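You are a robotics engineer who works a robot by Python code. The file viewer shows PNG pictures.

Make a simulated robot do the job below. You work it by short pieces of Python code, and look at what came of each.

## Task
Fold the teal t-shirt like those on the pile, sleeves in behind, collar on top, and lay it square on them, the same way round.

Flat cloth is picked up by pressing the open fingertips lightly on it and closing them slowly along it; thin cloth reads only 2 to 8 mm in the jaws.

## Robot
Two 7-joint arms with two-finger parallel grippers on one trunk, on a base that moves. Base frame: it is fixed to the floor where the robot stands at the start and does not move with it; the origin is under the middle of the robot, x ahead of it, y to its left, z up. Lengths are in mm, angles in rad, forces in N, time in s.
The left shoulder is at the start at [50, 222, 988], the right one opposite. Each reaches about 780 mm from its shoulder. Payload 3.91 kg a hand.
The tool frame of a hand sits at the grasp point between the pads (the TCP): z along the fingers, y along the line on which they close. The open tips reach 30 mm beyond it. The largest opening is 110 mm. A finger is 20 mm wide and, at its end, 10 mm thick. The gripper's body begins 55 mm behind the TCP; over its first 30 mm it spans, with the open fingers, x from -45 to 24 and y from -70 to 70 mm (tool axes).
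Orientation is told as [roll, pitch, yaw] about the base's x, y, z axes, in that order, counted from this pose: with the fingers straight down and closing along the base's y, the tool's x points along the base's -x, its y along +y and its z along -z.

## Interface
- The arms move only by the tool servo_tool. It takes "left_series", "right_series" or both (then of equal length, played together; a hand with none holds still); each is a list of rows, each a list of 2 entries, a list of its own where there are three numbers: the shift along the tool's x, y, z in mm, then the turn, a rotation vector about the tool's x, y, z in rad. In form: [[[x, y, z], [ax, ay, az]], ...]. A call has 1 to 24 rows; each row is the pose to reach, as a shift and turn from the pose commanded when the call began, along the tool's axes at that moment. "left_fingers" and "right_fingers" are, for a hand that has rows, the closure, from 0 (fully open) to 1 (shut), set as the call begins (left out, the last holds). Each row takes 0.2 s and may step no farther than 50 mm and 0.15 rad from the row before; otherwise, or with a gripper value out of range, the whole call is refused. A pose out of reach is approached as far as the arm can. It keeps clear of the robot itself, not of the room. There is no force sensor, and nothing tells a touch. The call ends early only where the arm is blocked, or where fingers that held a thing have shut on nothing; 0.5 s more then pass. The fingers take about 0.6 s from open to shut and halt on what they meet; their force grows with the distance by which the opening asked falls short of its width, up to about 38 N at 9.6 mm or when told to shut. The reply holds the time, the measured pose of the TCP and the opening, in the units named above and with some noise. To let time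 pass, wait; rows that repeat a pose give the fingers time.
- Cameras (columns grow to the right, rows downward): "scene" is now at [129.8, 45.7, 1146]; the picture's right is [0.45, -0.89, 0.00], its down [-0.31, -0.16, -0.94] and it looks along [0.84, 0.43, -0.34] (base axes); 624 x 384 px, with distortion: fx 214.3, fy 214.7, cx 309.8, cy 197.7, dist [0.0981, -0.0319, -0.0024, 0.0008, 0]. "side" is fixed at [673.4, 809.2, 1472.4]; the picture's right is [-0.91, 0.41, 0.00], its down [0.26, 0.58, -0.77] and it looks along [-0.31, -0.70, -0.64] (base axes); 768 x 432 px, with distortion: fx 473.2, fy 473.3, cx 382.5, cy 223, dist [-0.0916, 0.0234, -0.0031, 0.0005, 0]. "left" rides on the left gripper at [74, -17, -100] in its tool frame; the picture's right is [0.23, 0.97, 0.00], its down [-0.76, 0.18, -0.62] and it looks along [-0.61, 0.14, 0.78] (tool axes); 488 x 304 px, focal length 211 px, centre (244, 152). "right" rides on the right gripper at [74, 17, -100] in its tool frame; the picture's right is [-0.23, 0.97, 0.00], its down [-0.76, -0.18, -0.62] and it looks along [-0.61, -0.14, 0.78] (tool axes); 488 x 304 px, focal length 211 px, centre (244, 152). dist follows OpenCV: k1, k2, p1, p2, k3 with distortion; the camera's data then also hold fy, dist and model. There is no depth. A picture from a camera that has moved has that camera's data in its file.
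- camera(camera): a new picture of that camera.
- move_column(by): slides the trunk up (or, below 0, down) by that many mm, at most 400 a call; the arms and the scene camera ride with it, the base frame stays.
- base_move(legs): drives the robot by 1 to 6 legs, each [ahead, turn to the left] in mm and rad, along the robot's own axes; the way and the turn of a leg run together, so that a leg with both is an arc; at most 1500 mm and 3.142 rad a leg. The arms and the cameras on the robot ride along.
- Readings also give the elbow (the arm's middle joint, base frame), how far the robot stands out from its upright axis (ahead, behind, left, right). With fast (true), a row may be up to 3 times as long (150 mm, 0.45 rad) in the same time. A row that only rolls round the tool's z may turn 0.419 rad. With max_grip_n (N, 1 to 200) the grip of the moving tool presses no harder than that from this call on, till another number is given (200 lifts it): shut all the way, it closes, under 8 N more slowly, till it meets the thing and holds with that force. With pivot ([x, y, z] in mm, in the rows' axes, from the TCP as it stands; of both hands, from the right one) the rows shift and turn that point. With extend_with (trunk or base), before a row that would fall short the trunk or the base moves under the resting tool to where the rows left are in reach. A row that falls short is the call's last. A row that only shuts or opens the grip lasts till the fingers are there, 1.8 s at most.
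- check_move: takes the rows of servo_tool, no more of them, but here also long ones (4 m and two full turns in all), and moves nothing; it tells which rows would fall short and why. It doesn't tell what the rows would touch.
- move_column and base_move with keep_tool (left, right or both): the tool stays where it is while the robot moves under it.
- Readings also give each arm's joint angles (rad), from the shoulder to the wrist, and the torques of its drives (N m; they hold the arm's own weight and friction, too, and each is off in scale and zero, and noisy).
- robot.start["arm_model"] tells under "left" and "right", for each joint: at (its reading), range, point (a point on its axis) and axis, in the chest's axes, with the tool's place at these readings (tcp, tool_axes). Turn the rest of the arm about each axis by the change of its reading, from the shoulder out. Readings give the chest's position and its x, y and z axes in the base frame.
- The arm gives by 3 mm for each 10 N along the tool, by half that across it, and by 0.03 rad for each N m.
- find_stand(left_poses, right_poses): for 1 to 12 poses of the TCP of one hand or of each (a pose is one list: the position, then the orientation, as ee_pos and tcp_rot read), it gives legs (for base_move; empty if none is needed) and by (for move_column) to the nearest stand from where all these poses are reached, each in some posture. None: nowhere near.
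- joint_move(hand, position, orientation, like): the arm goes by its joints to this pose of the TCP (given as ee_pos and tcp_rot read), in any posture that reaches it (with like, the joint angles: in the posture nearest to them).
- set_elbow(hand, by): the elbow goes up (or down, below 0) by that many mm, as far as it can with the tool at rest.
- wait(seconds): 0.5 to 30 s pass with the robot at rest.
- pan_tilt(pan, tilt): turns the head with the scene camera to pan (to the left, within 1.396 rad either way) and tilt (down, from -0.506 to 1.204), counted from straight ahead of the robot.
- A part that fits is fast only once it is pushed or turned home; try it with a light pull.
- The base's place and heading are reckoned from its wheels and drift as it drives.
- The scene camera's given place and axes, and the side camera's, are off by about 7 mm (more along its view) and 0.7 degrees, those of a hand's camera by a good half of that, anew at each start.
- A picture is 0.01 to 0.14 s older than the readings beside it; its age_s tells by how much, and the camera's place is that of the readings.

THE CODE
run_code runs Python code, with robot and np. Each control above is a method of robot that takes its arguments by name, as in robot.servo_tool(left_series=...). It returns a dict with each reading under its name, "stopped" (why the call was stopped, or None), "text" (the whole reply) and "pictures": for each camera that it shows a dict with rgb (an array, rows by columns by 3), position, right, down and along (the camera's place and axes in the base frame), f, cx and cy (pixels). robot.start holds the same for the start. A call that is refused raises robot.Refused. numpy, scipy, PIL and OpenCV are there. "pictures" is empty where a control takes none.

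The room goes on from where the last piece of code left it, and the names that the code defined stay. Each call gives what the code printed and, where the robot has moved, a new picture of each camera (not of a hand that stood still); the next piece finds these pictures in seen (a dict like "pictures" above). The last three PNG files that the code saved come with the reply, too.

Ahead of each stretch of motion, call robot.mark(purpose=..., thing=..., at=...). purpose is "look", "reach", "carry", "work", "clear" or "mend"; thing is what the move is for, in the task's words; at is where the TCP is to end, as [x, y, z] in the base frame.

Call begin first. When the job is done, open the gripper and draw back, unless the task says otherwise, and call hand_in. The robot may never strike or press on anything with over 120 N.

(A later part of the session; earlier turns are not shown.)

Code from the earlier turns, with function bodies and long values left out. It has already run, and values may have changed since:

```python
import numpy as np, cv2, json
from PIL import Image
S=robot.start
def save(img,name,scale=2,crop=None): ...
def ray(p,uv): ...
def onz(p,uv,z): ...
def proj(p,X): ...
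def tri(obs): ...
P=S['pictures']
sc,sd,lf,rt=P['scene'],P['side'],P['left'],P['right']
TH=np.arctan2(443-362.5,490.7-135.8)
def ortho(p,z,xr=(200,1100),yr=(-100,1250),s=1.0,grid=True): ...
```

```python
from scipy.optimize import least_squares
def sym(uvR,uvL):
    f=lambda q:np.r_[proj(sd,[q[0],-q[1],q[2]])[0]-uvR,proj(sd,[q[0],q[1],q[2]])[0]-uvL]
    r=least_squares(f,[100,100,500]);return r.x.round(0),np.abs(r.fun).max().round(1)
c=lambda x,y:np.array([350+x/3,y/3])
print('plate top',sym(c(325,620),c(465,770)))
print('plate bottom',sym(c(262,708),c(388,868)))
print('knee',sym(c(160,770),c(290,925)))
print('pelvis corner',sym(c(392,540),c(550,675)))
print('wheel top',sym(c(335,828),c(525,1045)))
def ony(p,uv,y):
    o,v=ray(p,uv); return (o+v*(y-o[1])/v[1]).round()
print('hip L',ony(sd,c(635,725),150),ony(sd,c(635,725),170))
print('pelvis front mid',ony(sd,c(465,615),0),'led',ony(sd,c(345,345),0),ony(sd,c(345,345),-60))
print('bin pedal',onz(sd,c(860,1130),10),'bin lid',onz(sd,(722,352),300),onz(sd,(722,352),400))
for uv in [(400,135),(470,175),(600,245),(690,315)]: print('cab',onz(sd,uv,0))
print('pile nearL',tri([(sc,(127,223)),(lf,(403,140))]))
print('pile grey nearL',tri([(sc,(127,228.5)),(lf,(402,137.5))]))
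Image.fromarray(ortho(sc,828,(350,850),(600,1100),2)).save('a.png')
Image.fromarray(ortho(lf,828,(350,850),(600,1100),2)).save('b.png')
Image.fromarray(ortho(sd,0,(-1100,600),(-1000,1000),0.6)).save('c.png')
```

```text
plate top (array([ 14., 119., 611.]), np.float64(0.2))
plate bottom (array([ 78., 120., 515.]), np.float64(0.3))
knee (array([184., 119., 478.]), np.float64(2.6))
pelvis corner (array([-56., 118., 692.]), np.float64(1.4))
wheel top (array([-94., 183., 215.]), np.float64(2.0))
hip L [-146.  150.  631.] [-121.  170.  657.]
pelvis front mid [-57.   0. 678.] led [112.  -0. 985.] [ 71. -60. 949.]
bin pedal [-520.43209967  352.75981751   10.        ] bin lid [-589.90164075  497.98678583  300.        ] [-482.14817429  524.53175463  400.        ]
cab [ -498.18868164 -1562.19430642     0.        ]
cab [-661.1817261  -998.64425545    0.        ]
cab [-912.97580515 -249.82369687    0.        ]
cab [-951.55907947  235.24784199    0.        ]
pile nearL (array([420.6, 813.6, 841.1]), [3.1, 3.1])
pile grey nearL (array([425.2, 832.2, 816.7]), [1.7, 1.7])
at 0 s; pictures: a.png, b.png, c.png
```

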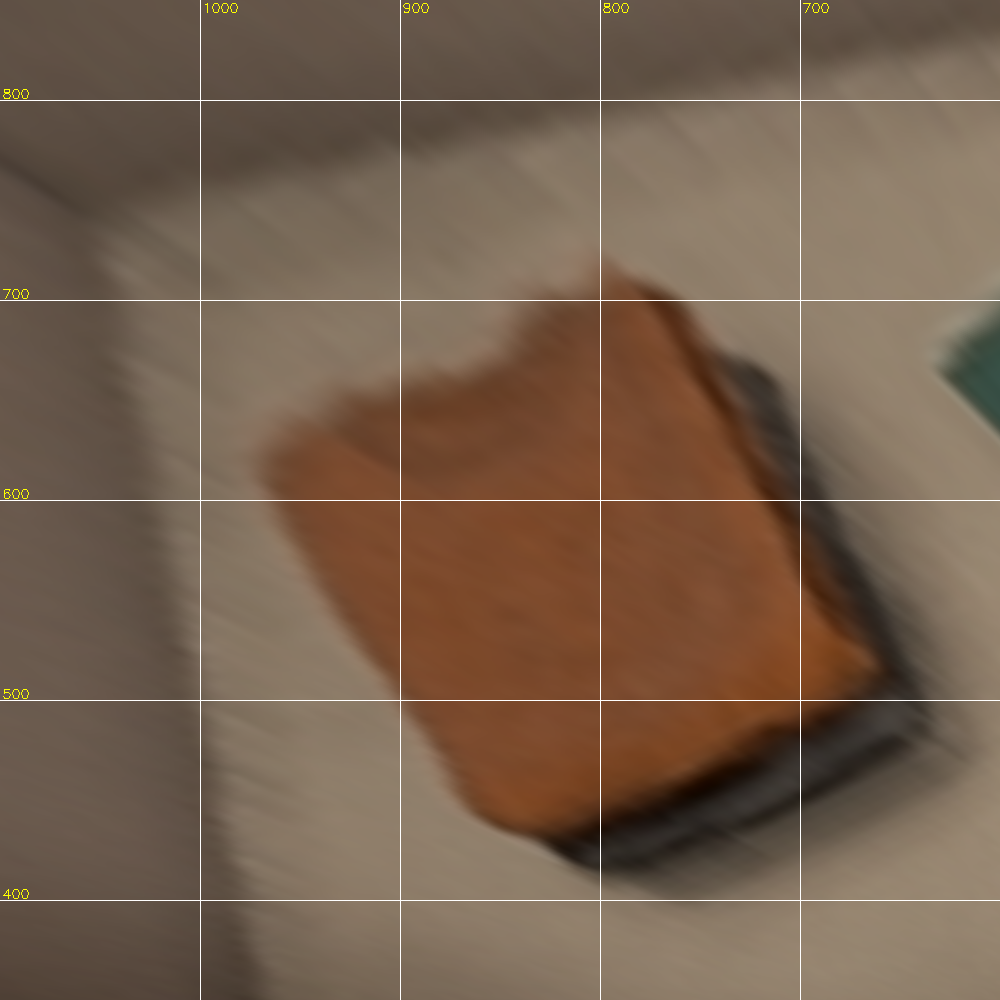

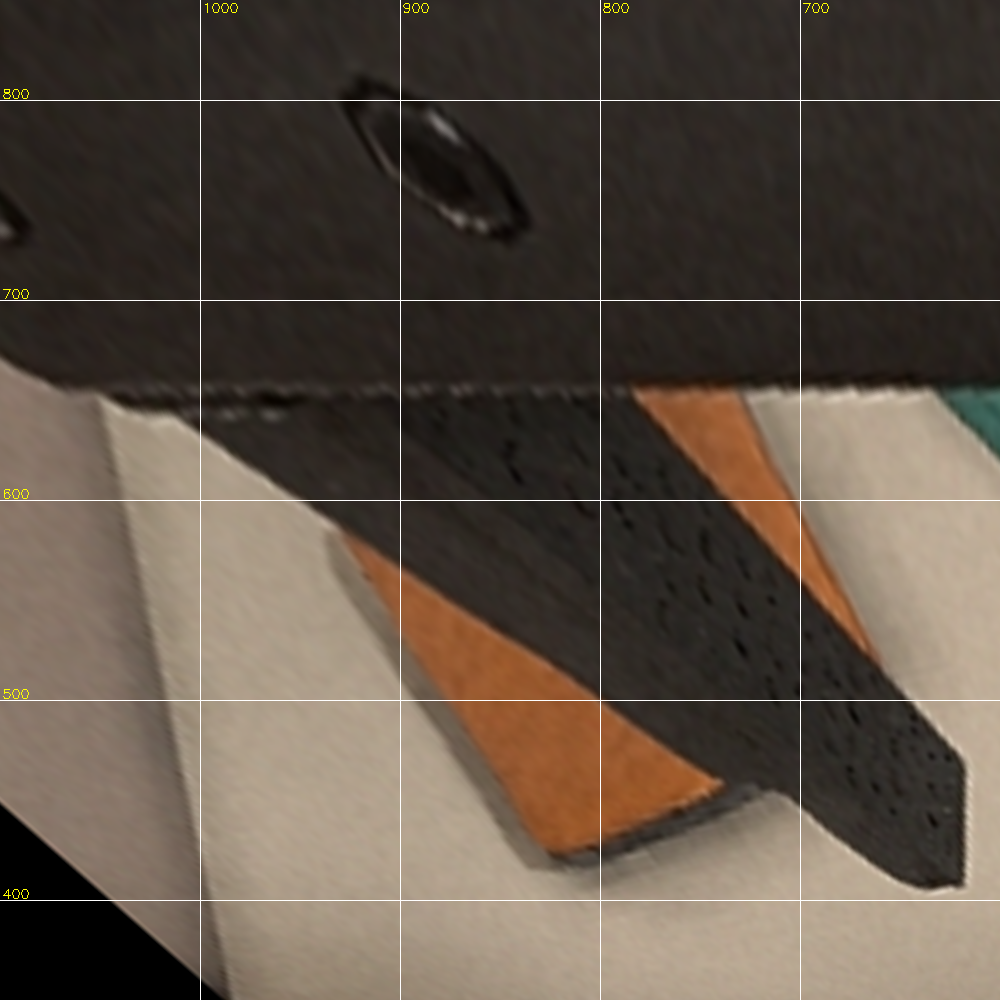

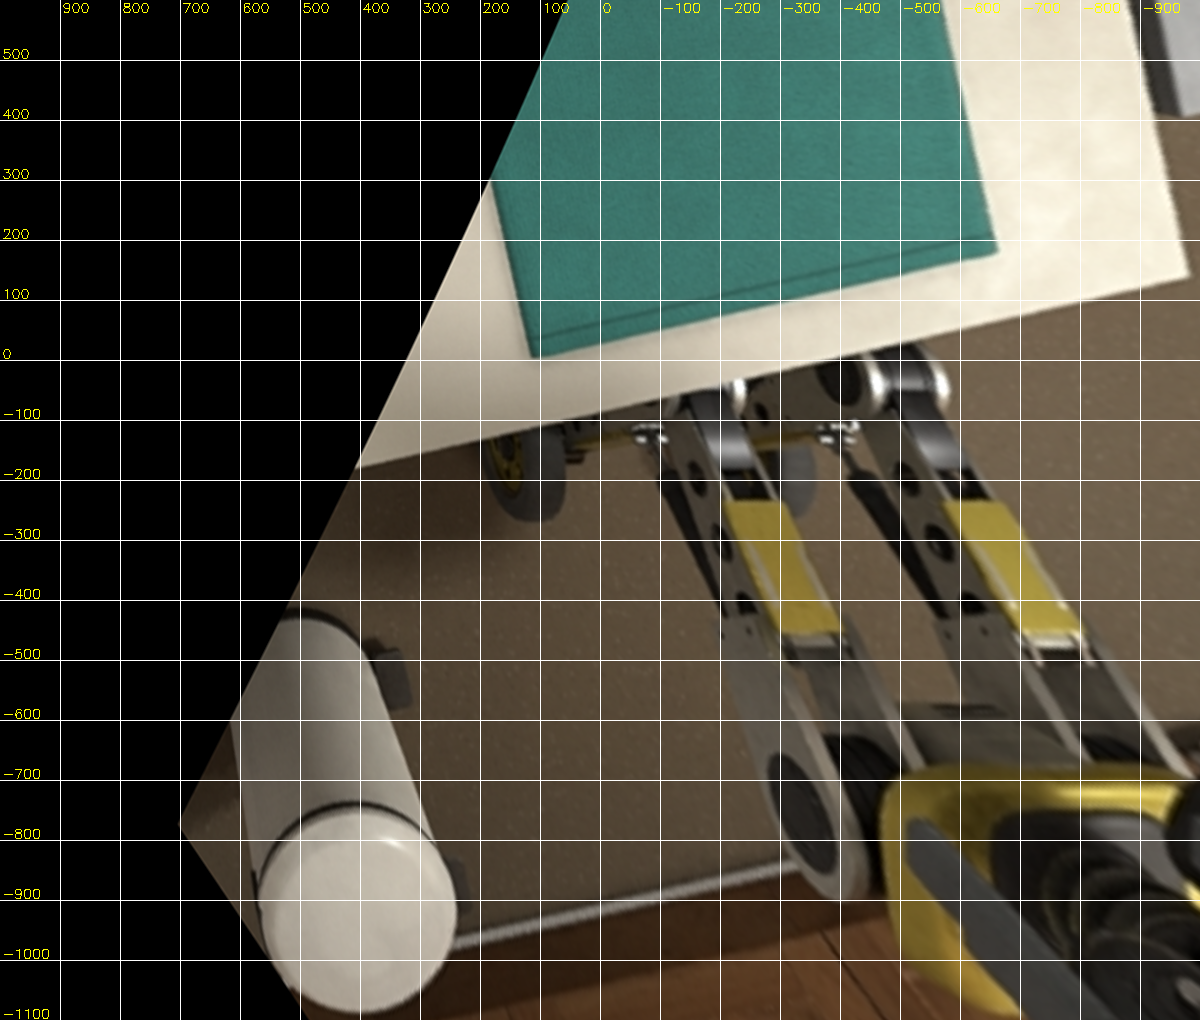

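```python
from scipy.spatial.transform import Rotation as Rot
AM=S['arm_model']
R0=np.diag([-1.,1,-1])
def rpy2R(r): return Rot.from_euler('xyz',r).as_matrix()@R0
def R2rpy(R): return Rot.from_matrix(R@R0.T).as_euler('xyz')
def rv(a): return Rot.from_rotvec(a).as_matrix()
def fk(h,q):
    m=AM[h];R=np.eye(3);t=np.zeros(3);pts=[];ax=[]
    for i in range(7):
        p=np.array(m['point'][i]);a=np.array(m['axis'][i]);a=a/np.linalg.norm(a)
        pts.append(R@p+t);ax.append(R@a)
        Ri=rv(a*(q[i]-m['at'][i]));t=t+R@(p-Ri@p);R=R@Ri
    return R@np.array(m['tcp'])+t,R@np.array(m['tool_axes']).T,np.array(pts),np.array(ax)
for h in ['left','right']:
    for e in [0.035,0.2,0.4,0.6,0.9,1.5,2.0,2.5]:
        q=list(AM[h]['at']);q[3]=e
        p,R,pts,ax=fk(h,q);print(h,e,np.linalg.norm(pts[5]-pts[1]).round(1),end=' | ')
    print()
    p,R,pts,ax=fk(h,np.zeros(7));print(p.round(),R.round(2),pts.round(),ax.round(2))
# table frame
O=np.array([421.,-15.]);U=np.array([np.cos(TH),np.sin(TH)]);V=np.array([-np.sin(TH),np.cos(TH)])
def T2B(u,v,z=0): return np.r_[O+u*U+v*V,z]
def B2T(p): d=np.array(p[:2])-O; return np.r_[d@U,d@V,p[2] if len(p)>2 else 0]
for n,(p,uv) in dict(hemR=(sd,(352,257)),hemL=(sd,(476,381)),armR=(sd,(215,322)),slLow=(sd,(214,305)),slTop=(sd,(151,308)),seamTop=(sd,(129.5,377)),neckR=(sd,(122.5,426)),tc=(sd,(336,214)),tb=(sd,(45,340)),
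   s_hemR=(sc,(342.5,310)),s_hemL=(sc,(180.5,278.5)),s_armL=(sc,(247,222)),s_slLow=(sc,(235.6,222.6)),s_slTop=(sc,(235.2,210.2)),s_neckL=(sc,(298,205.6)),s_neckR=(sc,(324,208.3)),s_slTopR=(sc,(382,227.7))).items():
    print(n,B2T(onz(p,uv,797)).round())
```

```text
left 0.035 586.3 | left 0.2 586.7 | left 0.4 581.9 | left 0.6 571.3 | left 0.9 544.8 | left 1.5 455.8 | left 2.0 350.2 | left 2.5 222.8 | 
[  50.  222. -776.] [[-1. -0. -0.]
 [-0.  1.  0.]
 [ 0.  0. -1.]] [[  50.  158.    0.]
 [  50.  222.    0.]
 [  50.  222.  -89.]
 [  70.  222. -298.]
 [  50.  222. -390.]
 [  50.  222. -586.]
 [  50.  222. -641.]] [[ 0. -1.  0.]
 [ 1.  0. -0.]
 [ 0. -0.  1.]
 [ 0. -1. -0.]
 [ 0. -0.  1.]
 [ 0. -1. -0.]
 [ 0. -0.  1.]]
right 0.035 586.1 | right 0.2 586.6 | right 0.4 581.8 | right 0.6 571.2 | right 0.9 544.7 | right 1.5 455.7 | right 2.0 350.1 | right 2.5 222.8 | 
[  50. -222. -776.] [[-1.  0. -0.]
 [ 0.  1. -0.]
 [ 0. -0. -1.]] [[  50. -158.    0.]
 [  50. -222.    0.]
 [  50. -222.  -89.]
 [  70. -222. -298.]
 [  50. -222. -390.]
 [  50. -222. -586.]
 [  50. -222. -641.]] [[ 0. -1.  0.]
 [-1.  0.  0.]
 [-0. -0. -1.]
 [-0. -1.  0.]
 [-0.  0. -1.]
 [ 0. -1.  0.]
 [-0. -0. -1.]]
hemR [ 58. 145. 797.]
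hemL [ 60. 505. 797.]
armR [353. 139. 797.]
slLow [339. 100. 797.]
slTop [440.  37. 797.]
seamTop [515. 166. 797.]
neckR [548. 247. 797.]
tc [  8.   5. 797.]
tb [624.  -1. 797.]
s_hemR [ 59. 142. 797.]
s_hemL [ 59. 513. 797.]
s_armL [354. 515. 797.]
s_slLow [340. 551. 797.]
s_slTop [438. 615. 797.]
s_neckL [548. 383. 797.]
s_neckR [546. 269. 797.]
s_slTopR [428.  47. 797.]
at 0 s; pictures: none, as the robot has not moved
```

```python
for n,xy in dict(bellows=(520,550),bellL=(478,545),pelvis_top_front=(480,590),chestlow=(400,425),chestfront=(300,330),ring=(420,250)).items():
    print(n,ony(sd,c(*xy),0),ony(sd,c(*xy),-50))
def Rz(a): return rv([0,0,a])
def toolR(yaw=0,fwd=0,side=0):
    # in table axes: yaw about z, then fingers lean toward +u by fwd, toward +v by side
    return rv([side,0,0])@rv([0,-fwd,0])@Rz(yaw)@R0
def ik(h,p,R,q0,iters=100,w=None):
    lo,hi=np.array(AM[h]['range']).T
    q=np.array(q0,float)
    for k in range(iters):
        pp,RR,pts,ax=fk(h,q)
        e=np.r_[(p-pp)/300,Rot.from_matrix(R@RR.T).as_rotvec()]
        if np.abs(e).max()<1e-4: break
        J=np.r_[np.cross(ax,pp-pts).T/300,ax.T]
        dq=J.T@np.linalg.solve(J@J.T+1e-3*np.eye(6),e)
        dq*=min(1,0.3/np.abs(dq).max())
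        q=np.clip(q+dq,lo+0.02,hi-0.02)
    return q,np.linalg.norm(p-pp),pts
def wristdist(h,st,zc,P,Rt):
    u,v,psi=st
    Rr=Rz(-psi);p=Rr@(np.array(P)-[u,v,zc]);R=Rr@Rt
    w=p-190*R[:,2]
    return np.linalg.norm(w-[50,222 if h=='left' else -222,0]).round(),p.round(),w.round()
ZT=795
def tip2tcp(P,R): return np.array(P,float)-30*R[:,2]
for st in [(-130,560,-0.7),(-130,600,-0.7),(-130,560,-0.6),(-100,594,-0.785),(-150,560,-0.7),(-120,560,-0.785)]:
    print(st)
    for fw in [0.2,0.4]:
        out=[]
        for v,hh,sdv in [(429,0,0),(250,180,0),(440,8,-0.55),(235,0,0),(425,170,0),(235,8,0.55)]:
            R=toolR(0,fw,sdv);out.append(wristdist('left',st,988,tip2tcp([515,v,ZT+hh],R),R)[0])
        print('  L',fw,out)
    out=[]
    for v,hh,sdv in [(429,0,0),(250,180,0),(440,8,-0.55),(235,0,0),(425,170,0),(235,8,0.55)]:
        R=toolR(0,0,sdv);r=wristdist('right',st,988,tip2tcp([82,v,ZT+hh],R),R);out.append((int(r[0]),r[2].tolist()))
    print('  R',out)
```

```text
bellows [-106.    0.  737.] [-154.  -50.  692.]
bellL [-55.   0. 757.] [-100.  -50.  712.]
pelvis_top_front [-68.   0. 703.] [-114.  -50.  656.]
chestlow [ 50.   0. 902.] [ 12. -50. 867.]
chestfront [ 153.    0. 1005.] [121. -50. 976.]
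ring [  56.    0. 1050.] [  18.  -50. 1024.]
(-130, 560, -0.7)
  L 0.2 [np.float64(499.0), np.float64(646.0), np.float64(444.0), np.float64(625.0), np.float64(536.0), np.float64(712.0)]
  L 0.4 [np.float64(464.0), np.float64(616.0), np.float64(408.0), np.float64(598.0), np.float64(500.0), np.float64(683.0)]
  R [(326, [247.0, 36.0, 27.0]), (394, [362.0, -101.0, 207.0]), (373, [165.0, 133.0, 3.0]), (341, [372.0, -112.0, 27.0]), (379, [249.0, 33.0, 197.0]), (396, [446.0, -200.0, 3.0])]
(-130, 600, -0.7)
  L 0.2 [np.float64(522.0), np.float64(675.0), np.float64(459.0), np.float64(655.0), np.float64(558.0), np.float64(745.0)]
  L 0.4 [np.float64(488.0), np.float64(645.0), np.float64(424.0), np.float64(629.0), np.float64(522.0), np.float64(716.0)]
  R [(319, [272.0, 6.0, 27.0]), (406, [388.0, -131.0, 207.0]), (354, [191.0, 102.0, 3.0]), (357, [397.0, -143.0, 27.0]), (374, [275.0, 3.0, 197.0]), (421, [471.0, -231.0, 3.0])]
(-130, 560, -0.6)
  L 0.2 [np.float64(521.0), np.float64(668.0), np.float64(464.0), np.float64(648.0), np.float64(557.0), np.float64(735.0)]
  L 0.4 [np.float64(486.0), np.float64(637.0), np.float64(428.0), np.float64(620.0), np.float64(520.0), np.float64(705.0)]
  R [(308, [249.0, 12.0, 27.0]), (374, [350.0, -136.0, 207.0]), (361, [178.0, 116.0, 3.0]), (318, [358.0, -149.0, 27.0]), (364, [251.0, 8.0, 197.0]), (374, [423.0, -243.0, 3.0])]
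(-100, 594, -0.785)
  L 0.2 [np.float64(476.0), np.float64(634.0), np.float64(413.0), np.float64(613.0), np.float64(515.0), np.float64(704.0)]
  L 0.4 [np.float64(443.0), np.float64(605.0), np.float64(378.0), np.float64(587.0), np.float64(480.0), np.float64(677.0)]
  R [(306, [245.0, 12.0, 27.0]), (397, [372.0, -115.0, 207.0]), (340, [156.0, 101.0, 3.0]), (347, [382.0, -125.0, 27.0]), (363, [248.0, 9.0, 197.0]), (414, [464.0, -207.0, 3.0])]
(-150, 560, -0.7)
  L 0.2 [np.float64(516.0), np.float64(660.0), np.float64(463.0), np.float64(639.0), np.float64(552.0), np.float64(724.0)]
  L 0.4 [np.float64(480.0), np.float64(628.0), np.float64(426.0), np.float64(610.0), np.float64(515.0), np.float64(694.0)]
  R [(345, [262.0, 49.0, 27.0]), (410, [377.0, -88.0, 207.0]), (390, [181.0, 146.0, 3.0]), (360, [387.0, -99.0, 27.0]), (396, [264.0, 46.0, 197.0]), (412, [461.0, -187.0, 3.0])]
(-120, 560, -0.785)
  L 0.2 [np.float64(473.0), np.float64(622.0), np.float64(419.0), np.float64(599.0), np.float64(512.0), np.float64(687.0)]
  L 0.4 [np.float64(438.0), np.float64(591.0), np.float64(382.0), np.float64(572.0), np.float64(475.0), np.float64(658.0)]
  R [(330, [235.0, 50.0, 27.0]), (402, [362.0, -77.0, 207.0]), (374, [146.0, 139.0, 3.0]), (351, [373.0, -87.0, 27.0]), (383, [238.0, 47.0, 197.0]), (407, [454.0, -168.0, 3.0])]
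at 0 s; pictures: none, as the robot has not moved
```

```python
cur={h:(np.array(S[h+'_ee_pos']),rpy2R(S[h+'_tcp_rot'])) for h in ['left','right']}
def rows_from(p0,R0_,poses):
    return [[(R0_.T@(p-p0)).tolist(),Rot.from_matrix(R0_.T@R).as_rotvec().tolist()] for p,R in poses]
def inrobot(st,Ptip,Rt,dz=0):
    u,v,psi=st;Rr=Rz(-psi)
    return Rr@(tip2tcp(Ptip,Rt)-[u,v,dz]),Rr@Rt
def trial(st,fwL=0.4,fwR=-0.2,sdt=0.25,dz=0,uN=82,uF=515):
    seq=[(429,60,0),(429,0,0),(360,110,0),(260,180,0),(440,8,-sdt),(440,80,-sdt),(235,60,0),(235,0,0),(330,110,0),(425,170,0),(235,8,sdt)]
    L=[inrobot(st,[uF,v,ZT+hh],toolR(0,fwL,s),dz) for v,hh,s in seq]
    Rr=[inrobot(st,[uN,v,ZT+hh],toolR(0,fwR,s),dz) for v,hh,s in seq]
    r=robot.check_move(left_series=rows_from(*cur['left'],L),right_series=rows_from(*cur['right'],Rr))
    return r
r=trial((-120,540,-0.785));print(r['text']);print({k:v for k,v in r.items() if k not in('text',)})
```

```text
left hand would fall short: row 4, 5, 7, 8, 9, 11 (row 4: joint 1, 2 at its end (1 is at the shoulder); short by 77.0 mm and 0.0 rad; no clear posture reaches the last pose from here; it does with the base 100.0 mm ahead and 0.0 to the left; it does with the tool turned by [-0.384, -0.297, -0.192] rad about the base axes; with extend_with the robot looks for a place from which the rows are in reach)
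{'stopped': None, 'left hand would fall short': 'row 4, 5, 7, 8, 9, 11 (row 4: joint 1, 2 at its end (1 is at the shoulder); short by 77.0 mm and 0.0 rad; no clear posture reaches the last pose from here; it does with the base 100.0 mm ahead and 0.0 to the left; it does with the tool turned by [-0.384, -0.297, -0.192] rad about the base axes; with extend_with the robot looks for a place from which the rows are in reach)', 'pictures': {}}
at 0 s; pictures: scene, side
```

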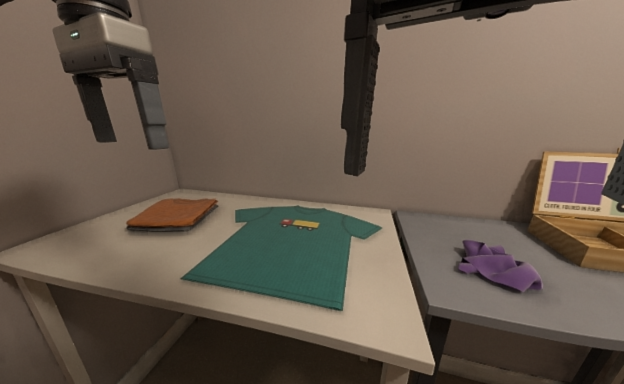

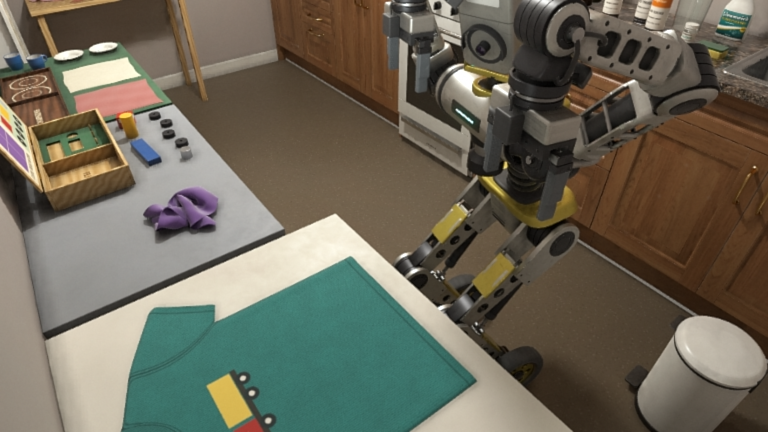

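```python
def swivel(h,pts):
    s,e,w=pts[1],pts[3],pts[5];n=(w-s)/np.linalg.norm(w-s)
    up=np.array([0,0,1.])-n*n[2];up/=np.linalg.norm(up)
    out=np.cross(up,n)*(1 if h=='left' else -1)
    d=e-s;return np.arctan2(d@up,d@out)
def iks(h,p,R,q0,sw):
    lo,hi=np.array(AM[h]['range']).T
    def f(q):
        pp,RR,pts,ax=fk(h,q)
        return np.r_[(p-pp)/100,Rot.from_matrix(R@RR.T).as_rotvec()*2,0.03*(swivel(h,pts)-sw)]
    r=least_squares(f,np.clip(q0,lo+0.03,hi-0.03),bounds=(lo+0.02,hi-0.02))
    pp,RR,pts,ax=fk(h,r.x)
    return r.x,np.linalg.norm(p-pp),pts
np.set_printoptions(suppress=True,linewidth=170,precision=2)
st=(-115,530,-0.85);CH=np.array([0,0,987.7])
seq=[(429,60,0),(429,0,0),(360,110,0),(260,180,0),(440,8,-.25),(223,0,0),(330,110,0),(415,170,0),(223,8,.25)]
qL=np.array([1.5,0.5,-1.2,1.3,-0.4,1.5,0]);qL[2]*=-1;qL[4]*=-1
for h,q,u,fw in [('left',qL,515,0.35),('right',np.array(S['right_joint angles']),82,-0.35)]:
    for v,hh,s in seq:
        p,R=inrobot(st,[u,v,ZT+hh],toolR(0,fw,s))
        q,e,pts=iks(h,p-CH,R,q,0.6)
        print(h,v,hh,q,round(e,1),'E',(pts[3]+CH).round(),'W',(pts[5]+CH).round(),'tcp',p.round())
q=qL
for P_ in [(380,170,1000),(400,200,980),(360,150,960)]:
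  for sw in [0.6,1.0]:
    q,e,pts=iks('left',np.array(P_)-CH,toolR(0.4,0.1,0),q,sw);print(P_,q,e.round(1),(pts[3]+CH).round())
```

```text
left 429 60 [ 1.11 -0.21  0.67  1.69  2.16  1.99  2.98] 0.2 E [320. 172. 870.] W [ 442.  350. 1062.] tcp [485. 399. 883.]
left 429 0 [ 1.02 -0.29  0.78  1.72  2.18  1.83  2.98] 0.2 E [303. 149. 847.] W [ 442.  350. 1002.] tcp [485. 399. 823.]
left 360 110 [ 1.42 -0.38  0.9   1.47  1.88  1.82  2.98] 9.2 E [331. 126. 958.] W [ 484.  315. 1113.] tcp [537. 353. 933.]
left 260 180 [ 1.67 -0.38  1.04  1.15  1.82  1.75  2.98] 38.1 E [ 330.  127. 1027.] W [ 524.  281. 1176.] tcp [ 612.  287. 1003.]
left 440 8 [ 0.99 -0.21  0.84  1.85  2.46  1.95  2.98] 0.1 E [303. 174. 837.] W [ 395.  391. 1003.] tcp [471. 411. 830.]
left 223 0 [ 2.01 -0.38  2.37  1.32  1.27  0.73  2.98] 28.8 E [ 310.  124. 1096.] W [535. 268. 984.] tcp [640. 263. 823.]
left 330 110 [ 2.2  -0.38  2.14  1.42  1.1   1.08  2.98] 19.6 E [ 285.  127. 1144.] W [ 493.  325. 1107.] tcp [559. 334. 933.]
left 415 170 [ 2.28 -0.38  1.97  1.48  0.99  1.23  2.98] 7.0 E [ 270.  128. 1166.] W [ 449.  355. 1172.] tcp [495. 390. 993.]
left 223 8 [ 1.84 -0.38  2.06  1.09  1.23  1.04  2.98] 44.8 E [ 325.  128. 1055.] W [ 569.  273. 1005.] tcp [645. 258. 830.]
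right 429 60 [ 2.14 -0.22 -1.73  1.68 -0.75  1.48 -2.28] 0.0 E [ 292. -137. 1139.] W [ 256.  138. 1062.] tcp [213.  89. 883.]
right 429 0 [ 2.05 -0.27 -1.84  1.71 -0.84  1.36 -2.27] 0.0 E [ 303. -124. 1112.] W [ 256.  138. 1002.] tcp [213.  89. 823.]
right 360 110 [ 2.21 -0.04 -1.74  1.66 -0.71  1.63 -2.44] 0.0 E [ 291. -191. 1161.] W [ 307.   93. 1112.] tcp [265.  44. 933.]
right 260 180 [ 2.29  0.13 -1.82  1.49 -0.71  1.85 -2.73] 0.0 E [ 276. -242. 1181.] W [ 383.   27. 1182.] tcp [ 340.  -22. 1003.]
right 440 8 [ 1.69 -0.38 -1.58  1.64 -1.23  1.86 -1.9 ] 2.4 E [ 317.  -93. 1019.] W [ 211.  175. 1004.] tcp [199. 101. 830.]
right 223 0 [ 2.02  0.15 -2.06  1.66 -0.97  1.48 -2.73] 0.0 E [ 321. -250. 1109.] W [ 410.    2. 1002.] tcp [367. -47. 823.]
right 330 110 [ 2.21  0.02 -1.79  1.66 -0.73  1.64 -2.51] 0.0 E [ 292. -209. 1161.] W [ 330.   73. 1112.] tcp [287.  24. 933.]
right 415 170 [ 2.29 -0.14 -1.58  1.52 -0.61  1.75 -2.34] 0.0 E [ 270. -160. 1179.] W [ 266.  129. 1172.] tcp [223.  80. 993.]
right 223 8 [ 2.01  0.22 -2.1   1.57 -0.77  1.47 -2.98] 0.0 E [ 320. -269. 1105.] W [ 449.  -32. 1003.] tcp [373. -51. 830.]
(380, 170, 1000) [ 2.77 -0.38  2.55  1.71  0.73  1.51  2.88] 65.6 [ 166.  122. 1244.]
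(380, 170, 1000) [ 2.77 -0.38  2.55  1.71  0.73  1.51  2.88] 65.6 [ 166.  122. 1244.]
(400, 200, 980) [ 2.72 -0.38  2.55  1.72  0.73  1.4   2.86] 47.3 [ 179.  122. 1237.]
(400, 200, 980) [ 2.72 -0.38  2.55  1.72  0.73  1.4   2.86] 47.3 [ 179.  122. 1237.]
(360, 150, 960) [ 2.77 -0.38  2.55  1.91  0.83  1.41  2.72] 83.4 [ 167.  122. 1243.]
(360, 150, 960) [ 2.77 -0.38  2.55  1.91  0.83  1.41  2.72] 83.4 [ 167.  122. 1243.]
at 0 s; pictures: none, as the robot has not moved
```

```python
PI=np.pi
for h,q,u,fw in [('left',np.array([2.0,0.3,1.9,1.3,0.8,1.5,-1.0]),515,0.35),('right',np.array([2.1,-0.2,-1.7,1.7,-0.75,1.5,0.85]),82,-0.35)]:
    for v,hh,s in seq:
        p,R=inrobot(st,[u,v,ZT+hh],toolR(PI,fw,s))
        q,e,pts=iks(h,p-CH,R,q,0.6)
        print(h,v,hh,q,round(e,1),'E',(pts[3]+CH).round(),'W',(pts[5]+CH).round(),'tcp',p.round())
q0=np.array(S['left_joint angles'])
for P_,Rt in [((400,150,1000),toolR(-2.29,0,0)),((400,150,1000),toolR(-1.5,0,0)),((380,130,950),toolR(-2.0,0,0)),((420,200,1000),toolR(-2.29,0,0))]:
  for sw in [0.7,1.0]:
    q,e,pts=iks('left',np.array(P_)-CH,Rt,np.array([2.2,0.3,1.9,1.6,0.6,1.7,-1.5]),sw);print(P_,q,e.round(1),(pts[3]+CH).round())
    path=np.array([fk('left',q0+(q-q0)*t)[0]+CH for t in np.linspace(0,1,7)]);print(path.round().tolist())
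```

```text
left 429 60 [ 2.45 -0.15  2.55  1.69  0.52  0.64  0.14] 0.0 E [ 251.  188. 1205.] W [ 442.  350. 1062.] tcp [485. 399. 883.]
left 429 0 [ 2.31 -0.16  2.55  1.72  0.71  0.52  0.01] 0.0 E [ 279.  187. 1176.] W [ 442.  350. 1002.] tcp [485. 399. 823.]
left 360 110 [ 2.42 -0.23  2.55  1.43  0.46  0.88  0.34] 0.0 E [ 256.  164. 1196.] W [ 494.  304. 1112.] tcp [537. 353. 933.]
left 260 180 [ 2.25 -0.2   2.55  0.81  0.37  1.3   0.61] 0.0 E [ 288.  174. 1161.] W [ 569.  238. 1182.] tcp [ 612.  287. 1003.]
left 440 8 [ 2.43 -0.    2.55  1.85  1.15  0.48 -0.5 ] 0.0 E [ 258.  232. 1201.] W [ 395.  391. 1003.] tcp [471. 411. 830.]
left 223 0 [ 1.95 -0.27  2.55  0.88  0.46  0.96  0.69] 0.0 E [ 325.  154. 1080.] W [ 597.  214. 1002.] tcp [640. 263. 823.]
left 330 110 [ 2.36 -0.25  2.55  1.32  0.46  0.94  0.41] 0.0 E [ 267.  158. 1183.] W [ 516.  285. 1112.] tcp [559. 334. 933.]
left 415 170 [ 2.61 -0.15  2.55  1.49  0.31  0.95  0.3 ] 0.0 E [ 215.  189. 1234.] W [ 452.  341. 1172.] tcp [495. 390. 993.]
left 223 8 [ 1.61 -0.14  1.69  0.14  1.02  1.54  0.81] 0.1 E [347. 201. 996.] W [ 635.  180. 1003.] tcp [645. 258. 830.]
right 429 60 [ 2.14 -0.22 -1.73  1.68 -0.75  1.48  0.86] 0.0 E [ 292. -138. 1139.] W [ 256.  138. 1062.] tcp [213.  89. 883.]
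right 429 0 [ 2.05 -0.27 -1.84  1.71 -0.84  1.36  0.87] 0.0 E [ 303. -125. 1112.] W [ 256.  138. 1002.] tcp [213.  89. 823.]
right 360 110 [ 2.21 -0.04 -1.74  1.66 -0.71  1.63  0.7 ] 0.0 E [ 291. -191. 1161.] W [ 308.   92. 1112.] tcp [265.  44. 933.]
right 260 180 [ 2.29  0.13 -1.82  1.49 -0.71  1.85  0.41] 0.0 E [ 276. -242. 1181.] W [ 383.   26. 1182.] tcp [ 340.  -22. 1003.]
right 440 8 [ 1.69 -0.38 -1.58  1.64 -1.23  1.86  1.24] 2.4 E [ 317.  -93. 1019.] W [ 211.  175. 1004.] tcp [199. 101. 830.]
right 223 0 [ 2.02  0.15 -2.06  1.66 -0.97  1.48  0.41] 0.0 E [ 321. -250. 1109.] W [ 410.    2. 1002.] tcp [367. -47. 823.]
right 330 110 [ 2.21  0.02 -1.79  1.66 -0.73  1.64  0.63] 0.0 E [ 293. -209. 1161.] W [ 330.   73. 1112.] tcp [287.  24. 933.]
right 415 170 [ 2.29 -0.14 -1.58  1.52 -0.61  1.75  0.8 ] 0.0 E [ 270. -160. 1179.] W [ 266.  129. 1172.] tcp [223.  80. 993.]
right 223 8 [ 2.01  0.22 -2.1   1.57 -0.77  1.47  0.16] 0.0 E [ 320. -269. 1104.] W [ 449.  -32. 1003.] tcp [373. -51. 830.]
(400, 150, 1000) [ 2.62 -0.38  2.55  1.45  0.72  1.68  0.36] 67.9 [ 205.  122. 1222.]
[[302.0, 417.0, 1134.0], [302.0, 436.0, 1325.0], [30.0, 573.0, 1440.0], [-136.0, 786.0, 1159.0], [140.0, 790.0, 840.0], [451.0, 508.0, 865.0], [435.0, 205.0, 1018.0]]
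(400, 150, 1000) [ 2.62 -0.38  2.55  1.45  0.72  1.68  0.36] 67.9 [ 205.  122. 1222.]
[[302.0, 417.0, 1134.0], [302.0, 436.0, 1325.0], [30.0, 573.0, 1440.0], [-136.0, 786.0, 1159.0], [140.0, 790.0, 840.0], [451.0, 508.0, 865.0], [435.0, 205.0, 1018.0]]
(400, 150, 1000) [ 2.62 -0.38  2.55  1.45  0.72  1.68  1.15] 67.9 [ 205.  122. 1222.]
[[302.0, 417.0, 1134.0], [302.0, 436.0, 1325.0], [30.0, 573.0, 1440.0], [-136.0, 786.0, 1159.0], [140.0, 790.0, 840.0], [451.0, 508.0, 865.0], [435.0, 205.0, 1018.0]]
(400, 150, 1000) [ 2.62 -0.38  2.55  1.45  0.72  1.68  1.15] 67.9 [ 205.  122. 1222.]
[[302.0, 417.0, 1134.0], [302.0, 436.0, 1325.0], [30.0, 573.0, 1440.0], [-136.0, 786.0, 1159.0], [140.0, 790.0, 840.0], [451.0, 508.0, 865.0], [435.0, 205.0, 1018.0]]
(380, 130, 950) [ 2.59 -0.38  2.55  1.64  0.81  1.57  0.5 ] 89.9 [ 212.  122. 1217.]
[[302.0, 417.0, 1134.0], [303.0, 423.0, 1315.0], [37.0, 539.0, 1440.0], [-157.0, 745.0, 1178.0], [86.0, 771.0, 837.0], [410.0, 509.0, 825.0], [417.0, 211.0, 965.0]]
(380, 130, 950) [ 2.59 -0.38  2.55  1.64  0.81  1.57  0.5 ] 89.9 [ 212.  122. 1217.]
[[302.0, 417.0, 1134.0], [303.0, 423.0, 1315.0], [37.0, 539.0, 1440.0], [-157.0, 745.0, 1178.0], [86.0, 771.0, 837.0], [410.0, 509.0, 825.0], [417.0, 211.0, 965.0]]
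(420, 200, 1000) [ 2.64 -0.38  2.55  1.51  0.66  1.55  0.32] 36.3 [ 199.  122. 1226.]
[[302.0, 417.0, 1134.0], [300.0, 435.0, 1320.0], [34.0, 564.0, 1438.0], [-141.0, 773.0, 1170.0], [119.0, 791.0, 850.0], [436.0, 527.0, 863.0], [437.0, 230.0, 1009.0]]
(420, 200, 1000) [ 2.64 -0.38  2.55  1.51  0.66  1.55  0.32] 36.3 [ 199.  122. 1226.]
[[302.0, 417.0, 1134.0], [300.0, 435.0, 1320.0], [34.0, 564.0, 1438.0], [-141.0, 773.0, 1170.0], [119.0, 791.0, 850.0], [436.0, 527.0, 863.0], [438.0, 230.0, 1009.0]]
at 0 s; pictures: none, as the robot has not moved
```

```python
for h,q,u,fw in [('left',np.array([2.0,0.7,-1.8,1.3,2.3,-1.5,1.0]),515,0.35)]:
    for v,hh,s in seq:
        p,R=inrobot(st,[u,v,ZT+hh],toolR(0,fw,s))
        q,e,pts=iks(h,p-CH,R,q,0.6)
        print(h,v,hh,q,round(e,1),'E',(pts[3]+CH).round(),'W',(pts[5]+CH).round(),'tcp',p.round())
for P_,Rt in [((400,150,1000),toolR(0.4,0,0)),((380,130,950),toolR(0.4,0,0)),((380,170,950),toolR(0.4,0,0))]:
  for sw in [0.7,1.0]:
    q,e,pts=iks('left',np.array(P_)-CH,Rt,np.array([2.2,0.6,-1.9,1.6,2.4,-1.7,1.]),sw);print(P_,q,e.round(1),(pts[3]+CH).round())
    path=np.array([fk('left',q0+(q-q0)*t)[0]+CH for t in np.linspace(0,1,7)]);print(path.round().tolist())
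# left wall: foot of wall / table's left edge
for uv in [(178,189),(120,209),(60,231),(5,252)]: print('edge sc',B2T(onz(sc,uv,795)).round())
for uv in [(486,126),(450,167),(417,207)]: print('edge lf',B2T(onz(lf,uv,795)).round())
for uv in [(370,0),(362,41)]: print('skirting',B2T(onz(lf,uv,0)).round())
```

```text
left 429 60 [ 2.45  0.94 -2.55  1.69  1.67 -1.26  1.39] 0.0 E [ 180.  457. 1119.] W [ 442.  350. 1062.] tcp [485. 399. 883.]
left 429 0 [ 2.31  0.97 -2.55  1.72  1.56 -1.15  1.48] 0.0 E [ 193.  461. 1096.] W [ 442.  350. 1002.] tcp [485. 399. 823.]
left 360 110 [ 2.38  0.7  -2.46  1.43  1.86 -1.31  1.33] 0.0 E [ 225.  403. 1148.] W [ 494.  304. 1112.] tcp [537. 353. 933.]
left 260 180 [ 2.17  0.35 -2.23  0.81  1.93 -1.54  1.14] 0.0 E [ 293.  310. 1138.] W [ 569.  238. 1182.] tcp [ 612.  287. 1003.]
left 440 8 [ 2.43  1.24 -2.55  1.85  1.46 -1.06  1.47] 0.0 E [ 134.  500. 1059.] W [ 395.  391. 1003.] tcp [471. 411. 830.]
left 223 0 [ 1.85  0.34 -2.21  0.88  1.78 -1.25  1.33] 0.0 E [ 328.  306. 1055.] W [ 597.  214. 1002.] tcp [640. 263. 823.]
left 330 110 [ 2.29  0.63 -2.38  1.32  1.86 -1.33  1.33] 0.0 E [ 247.  385. 1141.] W [ 516.  285. 1112.] tcp [559. 334. 933.]
left 415 170 [ 2.61  0.78 -2.55  1.49  1.91 -1.42  1.23] 0.0 E [ 176.  424. 1168.] W [ 452.  341. 1172.] tcp [495. 390. 993.]
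left 223 8 [ 1.65  0.01 -2.17  0.19  1.74 -1.56  0.97] 0.0 E [ 348.  207. 1000.] W [ 635.  180. 1003.] tcp [645. 258. 830.]
(400, 150, 1000) [ 2.6   0.52 -2.26  1.73  2.41 -1.45  1.24] 0.0 [ 198.  355. 1210.]
[[302.0, 417.0, 1134.0], [272.0, 485.0, 1061.0], [310.0, 461.0, 981.0], [374.0, 363.0, 954.0], [405.0, 243.0, 969.0], [401.0, 160.0, 984.0], [400.0, 150.0, 1000.0]]
(400, 150, 1000) [ 2.77  0.35 -2.53  1.73  2.63 -1.32  1.05] 0.0 [ 169.  313. 1246.]
[[302.0, 417.0, 1134.0], [276.0, 483.0, 1053.0], [326.0, 441.0, 974.0], [388.0, 321.0, 958.0], [403.0, 192.0, 975.0], [392.0, 124.0, 979.0], [400.0, 150.0, 1000.0]]
(380, 130, 950) [ 2.54  0.52 -2.24  1.89  2.33 -1.31  1.38] 0.0 [ 211.  356. 1200.]
[[302.0, 417.0, 1134.0], [276.0, 481.0, 1056.0], [316.0, 450.0, 973.0], [374.0, 345.0, 943.0], [397.0, 220.0, 951.0], [384.0, 135.0, 953.0], [380.0, 130.0, 950.0]]
(380, 130, 950) [ 2.72  0.35 -2.5   1.89  2.57 -1.16  1.18] 0.0 [ 180.  312. 1240.]
[[302.0, 417.0, 1134.0], [281.0, 478.0, 1048.0], [331.0, 428.0, 969.0], [388.0, 300.0, 952.0], [392.0, 165.0, 963.0], [371.0, 98.0, 952.0], [380.0, 130.0, 950.0]]
(380, 170, 950) [ 2.62  0.6  -2.36  1.93  2.34 -1.31  1.28] 0.0 [ 189.  377. 1201.]
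[[302.0, 417.0, 1134.0], [272.0, 483.0, 1055.0], [309.0, 454.0, 971.0], [367.0, 352.0, 938.0], [390.0, 235.0, 944.0], [382.0, 162.0, 946.0], [380.0, 170.0, 950.0]]
(380, 170, 950) [ 2.75  0.46 -2.55  1.93  2.5  -1.19  1.14] 0.0 [ 170.  346. 1231.]
[[302.0, 417.0, 1134.0], [276.0, 481.0, 1049.0], [321.0, 438.0, 966.0], [378.0, 319.0, 942.0], [390.0, 195.0, 949.0], [375.0, 135.0, 943.0], [380.0, 170.0, 950.0]]
edge sc [ 619. 1053.  795.]
edge sc [ 346. 1058.  795.]
edge sc [ 163. 1053.  795.]
edge sc [  41. 1049.  795.]
edge lf [ 170. 1032.  795.]
edge lf [ 304. 1028.  795.]
edge lf [ 486. 1028.  795.]
skirting [ -41. 1042.    0.]
skirting [ 135. 1066.    0.]
at 0 s; pictures: none, as the robot has not moved
```

```python
from scipy.spatial.transform import Slerp
cmd=dict(cur); last=S
def meas(r,h): return np.array(r[h+'_ee_pos'],float),rpy2R(r[h+'_tcp_rot'])
def sync(r,hs=('left','right')):
    global last
    last=r
    for h in hs: cmd[h]=meas(r,h)
def show(r):
    print('t',r.get('time'),'stopped',r['stopped'],'base',r.get('robot x, y, heading'),'chest',r.get('chest position'),'out',r.get('stands out'))
    for h in ['left','right']:
        p,R=meas(r,h);tip=p+30*R[:,2]
        print(h,'tcp',p,'tipT',B2T(tip).round(1),'err',(p-cmd[h][0]).round(1),Rot.from_matrix(R@cmd[h][1].T).as_rotvec().round(3),'w',r[h+'_grip_width'],'\n    q',r[h+'_joint angles'],'elbT',B2T(r[h+'_elbow']).round(),'tq',r[h+'_joint torques'])
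def lerp(a,b,t):
    return a[0]+(b[0]-a[0])*t, rv(Rot.from_matrix(b[1]@a[1].T).as_rotvec()*t)@a[1]
def dense(ways,step=40,astep=0.14):
    # ways: {hand:[pose,...]} of equal length; common row count per segment
    out={h:[] for h in ways};prev={h:cmd[h] for h in ways}
    for i in range(len(next(iter(ways.values())))):
        stp=step[i] if isinstance(step,(list,tuple)) else step
        n=1
        for h in ways:
            a,b=prev[h],ways[h][i]
            n=max(n,int(np.ceil(np.linalg.norm(b[0]-a[0])/stp-1e-6)),int(np.ceil(Rot.from_matrix(b[1]@a[1].T).magnitude()/astep-1e-6)))
        for h in ways:
            out[h]+=[lerp(prev[h],ways[h][i],(k+1)/n) for k in range(n)];prev[h]=ways[h][i]
    return out
def check(d):
    n=len(next(iter(d.values())));idx=np.unique(np.linspace(0,n-1,min(n,24)).round().astype(int))
    return robot.check_move(**{h+'_series':rows_from(*cmd[h],[d[h][i] for i in idx]) for h in d})['text']
def play(d,grip=None,**kw):
    global last
    n=len(next(iter(d.values())))
    for i in range(0,n,24):
        a={h+'_series':rows_from(*cmd[h],d[h][i:i+24]) for h in d}
        if grip and i==0:
            for h in grip: a[h+'_fingers']=grip[h]
        r=robot.servo_tool(**a,**kw);last=r
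        for h in d: cmd[h]=d[h][min(i+24,n)-1]
        if r['stopped'] or 'short' in r['text']:
            print('!!',r['text']);show(r);sync(r,list(d));return r
    return r
tR=(np.array([320.,-140,1040]),toolR(-2.0))
d=dense({'right':[tR]});print(len(d['right']),check(d))
robot.mark(purpose='reach',thing='teal t-shirt',at=tR[0].tolist())
r=play(d,{'right':1-50/110});show(r)
pL=np.array([370.,140,1040]);RL=toolR(0.5)
q,e,pts=iks('left',pL-CH,RL,np.array([2.7,0.4,-2.4,1.8,2.5,-1.3,1.2]),0.85);print(q,e,pts[3]+CH)
robot.mark(purpose='reach',thing='teal t-shirt',at=pL.tolist())
try:
    r=robot.joint_move(hand='left',position=pL.tolist(),orientation=R2rpy(RL).tolist(),like=q.tolist());cmd['left']=(pL,RL);show(r);last=r
except robot.Refused as ex: print('refused',ex)
```

```text
15 every row is in reach
t 3.5 stopped None base [2.8, -6.3, -0.001] chest [-0.0, 0.1, 987.5] out [390.0, 290.0, 490.0, 460.0]
left tcp [ 302.5  416.5 1134.5] tipT [ -20.1  446.9 1104.5] err [0.  0.1 0. ] [0. 0. 0.] w 109.9 
    q [0.155, 2.449, 0.126, 1.456, 2.45, -1.894, 0.021] elbT [-283.  500. 1218.] tq [2.99, 7.66, 2.77, -3.77, 0.06, -0.08, 0.09]
right tcp [ 320.2 -139.9 1039.6] tipT [-126.1  -99.5 1009.6] err [ 0.2  0.1 -0.4] [ 0.    0.01 -0.  ] w 50.5 
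    q [2.655, 0.648, -2.007, 1.902, -0.702, 1.611, -0.061] elbT [-323. -308. 1203.] tq [8.87, -0.95, 3.47, -3.36, -0.04, -0.08, 0.02]
[ 2.78  0.44 -2.34  1.73  2.58 -1.48  1.29] 1.4435387680525665e-08 [ 159.48  337.26 1240.22]
t 9.8 stopped None base [2.8, -6.3, -0.001] chest [-0.0, -0.0, 987.3] out [420.0, 290.0, 430.0, 460.0]
left tcp [ 370.3  140.5 1039.9] tipT [ -15.   162.8 1009.9] err [ 0.3  0.5 -0.1] [-0. -0. -0.] w 109.9 
    q [2.702, 0.51, -2.222, 1.733, 2.489, -1.534, 1.37] elbT [-159.  413. 1224.] tq [7.89, -1.66, 2.88, -4.34, 0.06, 0.02, 0.08]
right tcp [ 320.  -139.7 1039.5] tipT [-126.2  -99.2 1009.5] err [ 0.   0.3 -0.5] [ 0.  0. -0.] w 50.5 
    q [2.656, 0.646, -2.007, 1.904, -0.702, 1.609, -0.063] elbT [-324. -308. 1203.] tq [8.9, -1.63, 3.8, -3.84, -0.01, 0.1, -0.05]
at 10 s; pictures: scene, right, left, side
```

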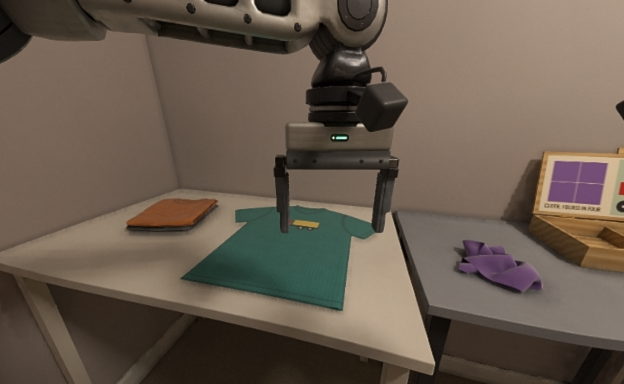

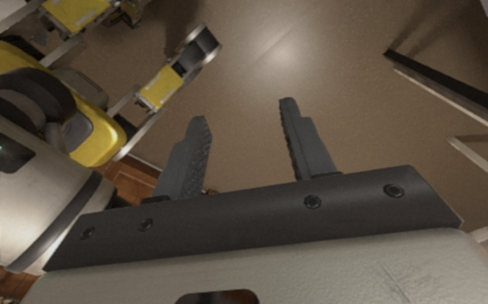

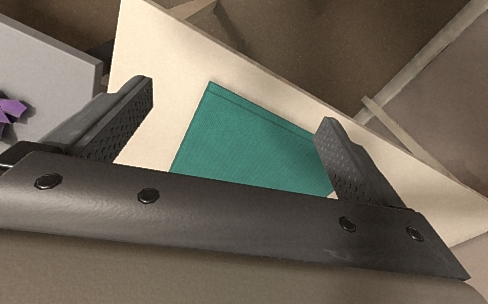

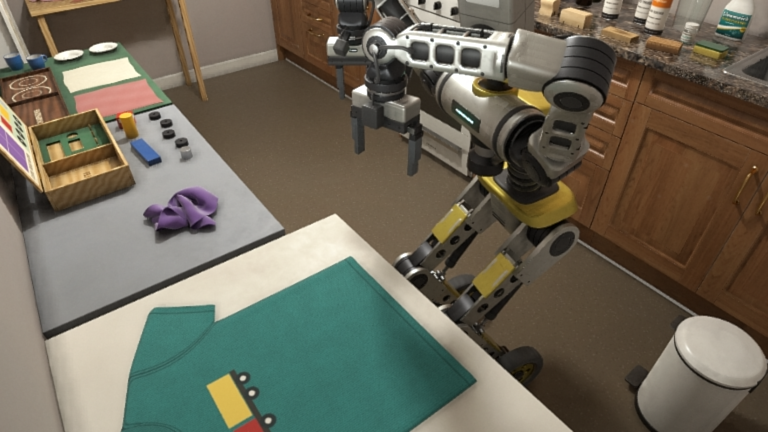

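```python
def trial(st,fwL=0.35,fwR=-0.35,sdt=0.25,dz=0,uN=82,uF=515):
    seq=[(429,90,0),(429,40,0),(429,0,0),(390,60,0),(340,120,0),(270,180,0),(350,100,-sdt/2),(440,8,-sdt),(440,80,-sdt),(330,70,0),(228,60,0),(228,0,0),(280,60,0),(330,110,0),(415,170,0),(320,90,sdt/2),(228,8,sdt)]
    L=[inrobot(st,[uF,v,ZT+hh],toolR(0,fwL,s),dz) for v,hh,s in seq]
    Rr=[inrobot(st,[uN,v,ZT+hh],toolR(PI,fwR,s),dz) for v,hh,s in seq]
    r=robot.check_move(left_series=rows_from(*cmd['left'],L),right_series=rows_from(*cmd['right'],Rr))
    return r['text']
for st_ in [(-115,530,-0.85),(-115,510,-0.85),(-100,540,-0.85),(-115,530,-0.95),(-130,500,-0.8)]:
    for fw in [0.35,0.5]: print(st_,fw,trial(st_,fw))
save(seen['right']['rgb'],'a.png',4,(0,0,260,304))
save(seen['side']['rgb'],'b.png',4,(390,30,640,330))
P1=dict(seen)
```

```text
(-115, 530, -0.85) 0.35 every row is in reach
(-115, 530, -0.85) 0.5 every row is in reach
(-115, 510, -0.85) 0.35 right hand would fall short: row 8, 9 (row 8: joint 2 at its end (1 is at the shoulder); short by 17.0 mm and 0.017 rad; another posture of the arm reaches the last pose; with extend_with the robot looks for a place from which the rows are in reach)
(-115, 510, -0.85) 0.5 right hand would fall short: row 8, 9 (row 8: joint 2 at its end (1 is at the shoulder); short by 17.0 mm and 0.017 rad; another posture of the arm reaches the last pose; with extend_with the robot looks for a place from which the rows are in reach)
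(-100, 540, -0.85) 0.35 every row is in reach
(-100, 540, -0.85) 0.5 every row is in reach
(-115, 530, -0.95) 0.35 right hand would fall short: row 8, 9 (row 8: joint 2 at its end (1 is at the shoulder); short by 27.0 mm and 0.017 rad; another posture of the arm reaches the last pose; with extend_with the robot looks for a place from which the rows are in reach)
(-115, 530, -0.95) 0.5 right hand would fall short: row 8, 9 (row 8: joint 2 at its end (1 is at the shoulder); short by 27.0 mm and 0.017 rad; another posture of the arm reaches the last pose; with extend_with the robot looks for a place from which the rows are in reach)
(-130, 500, -0.8) 0.35 right hand would fall short: row 8, 9 (row 8: joint 2 at its end (1 is at the shoulder); short by 19.0 mm and 0.017 rad; another posture of the arm reaches the last pose; with extend_with the robot looks for a place from which the rows are in reach)
(-130, 500, -0.8) 0.5 right hand would fall short: row 8, 9 (row 8: joint 2 at its end (1 is at the shoulder); short by 19.0 mm and 0.017 rad; another posture of the arm reaches the last pose; with extend_with the robot looks for a place from which the rows are in reach)
at 10 s; pictures: scene, side, a.png, b.png
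```

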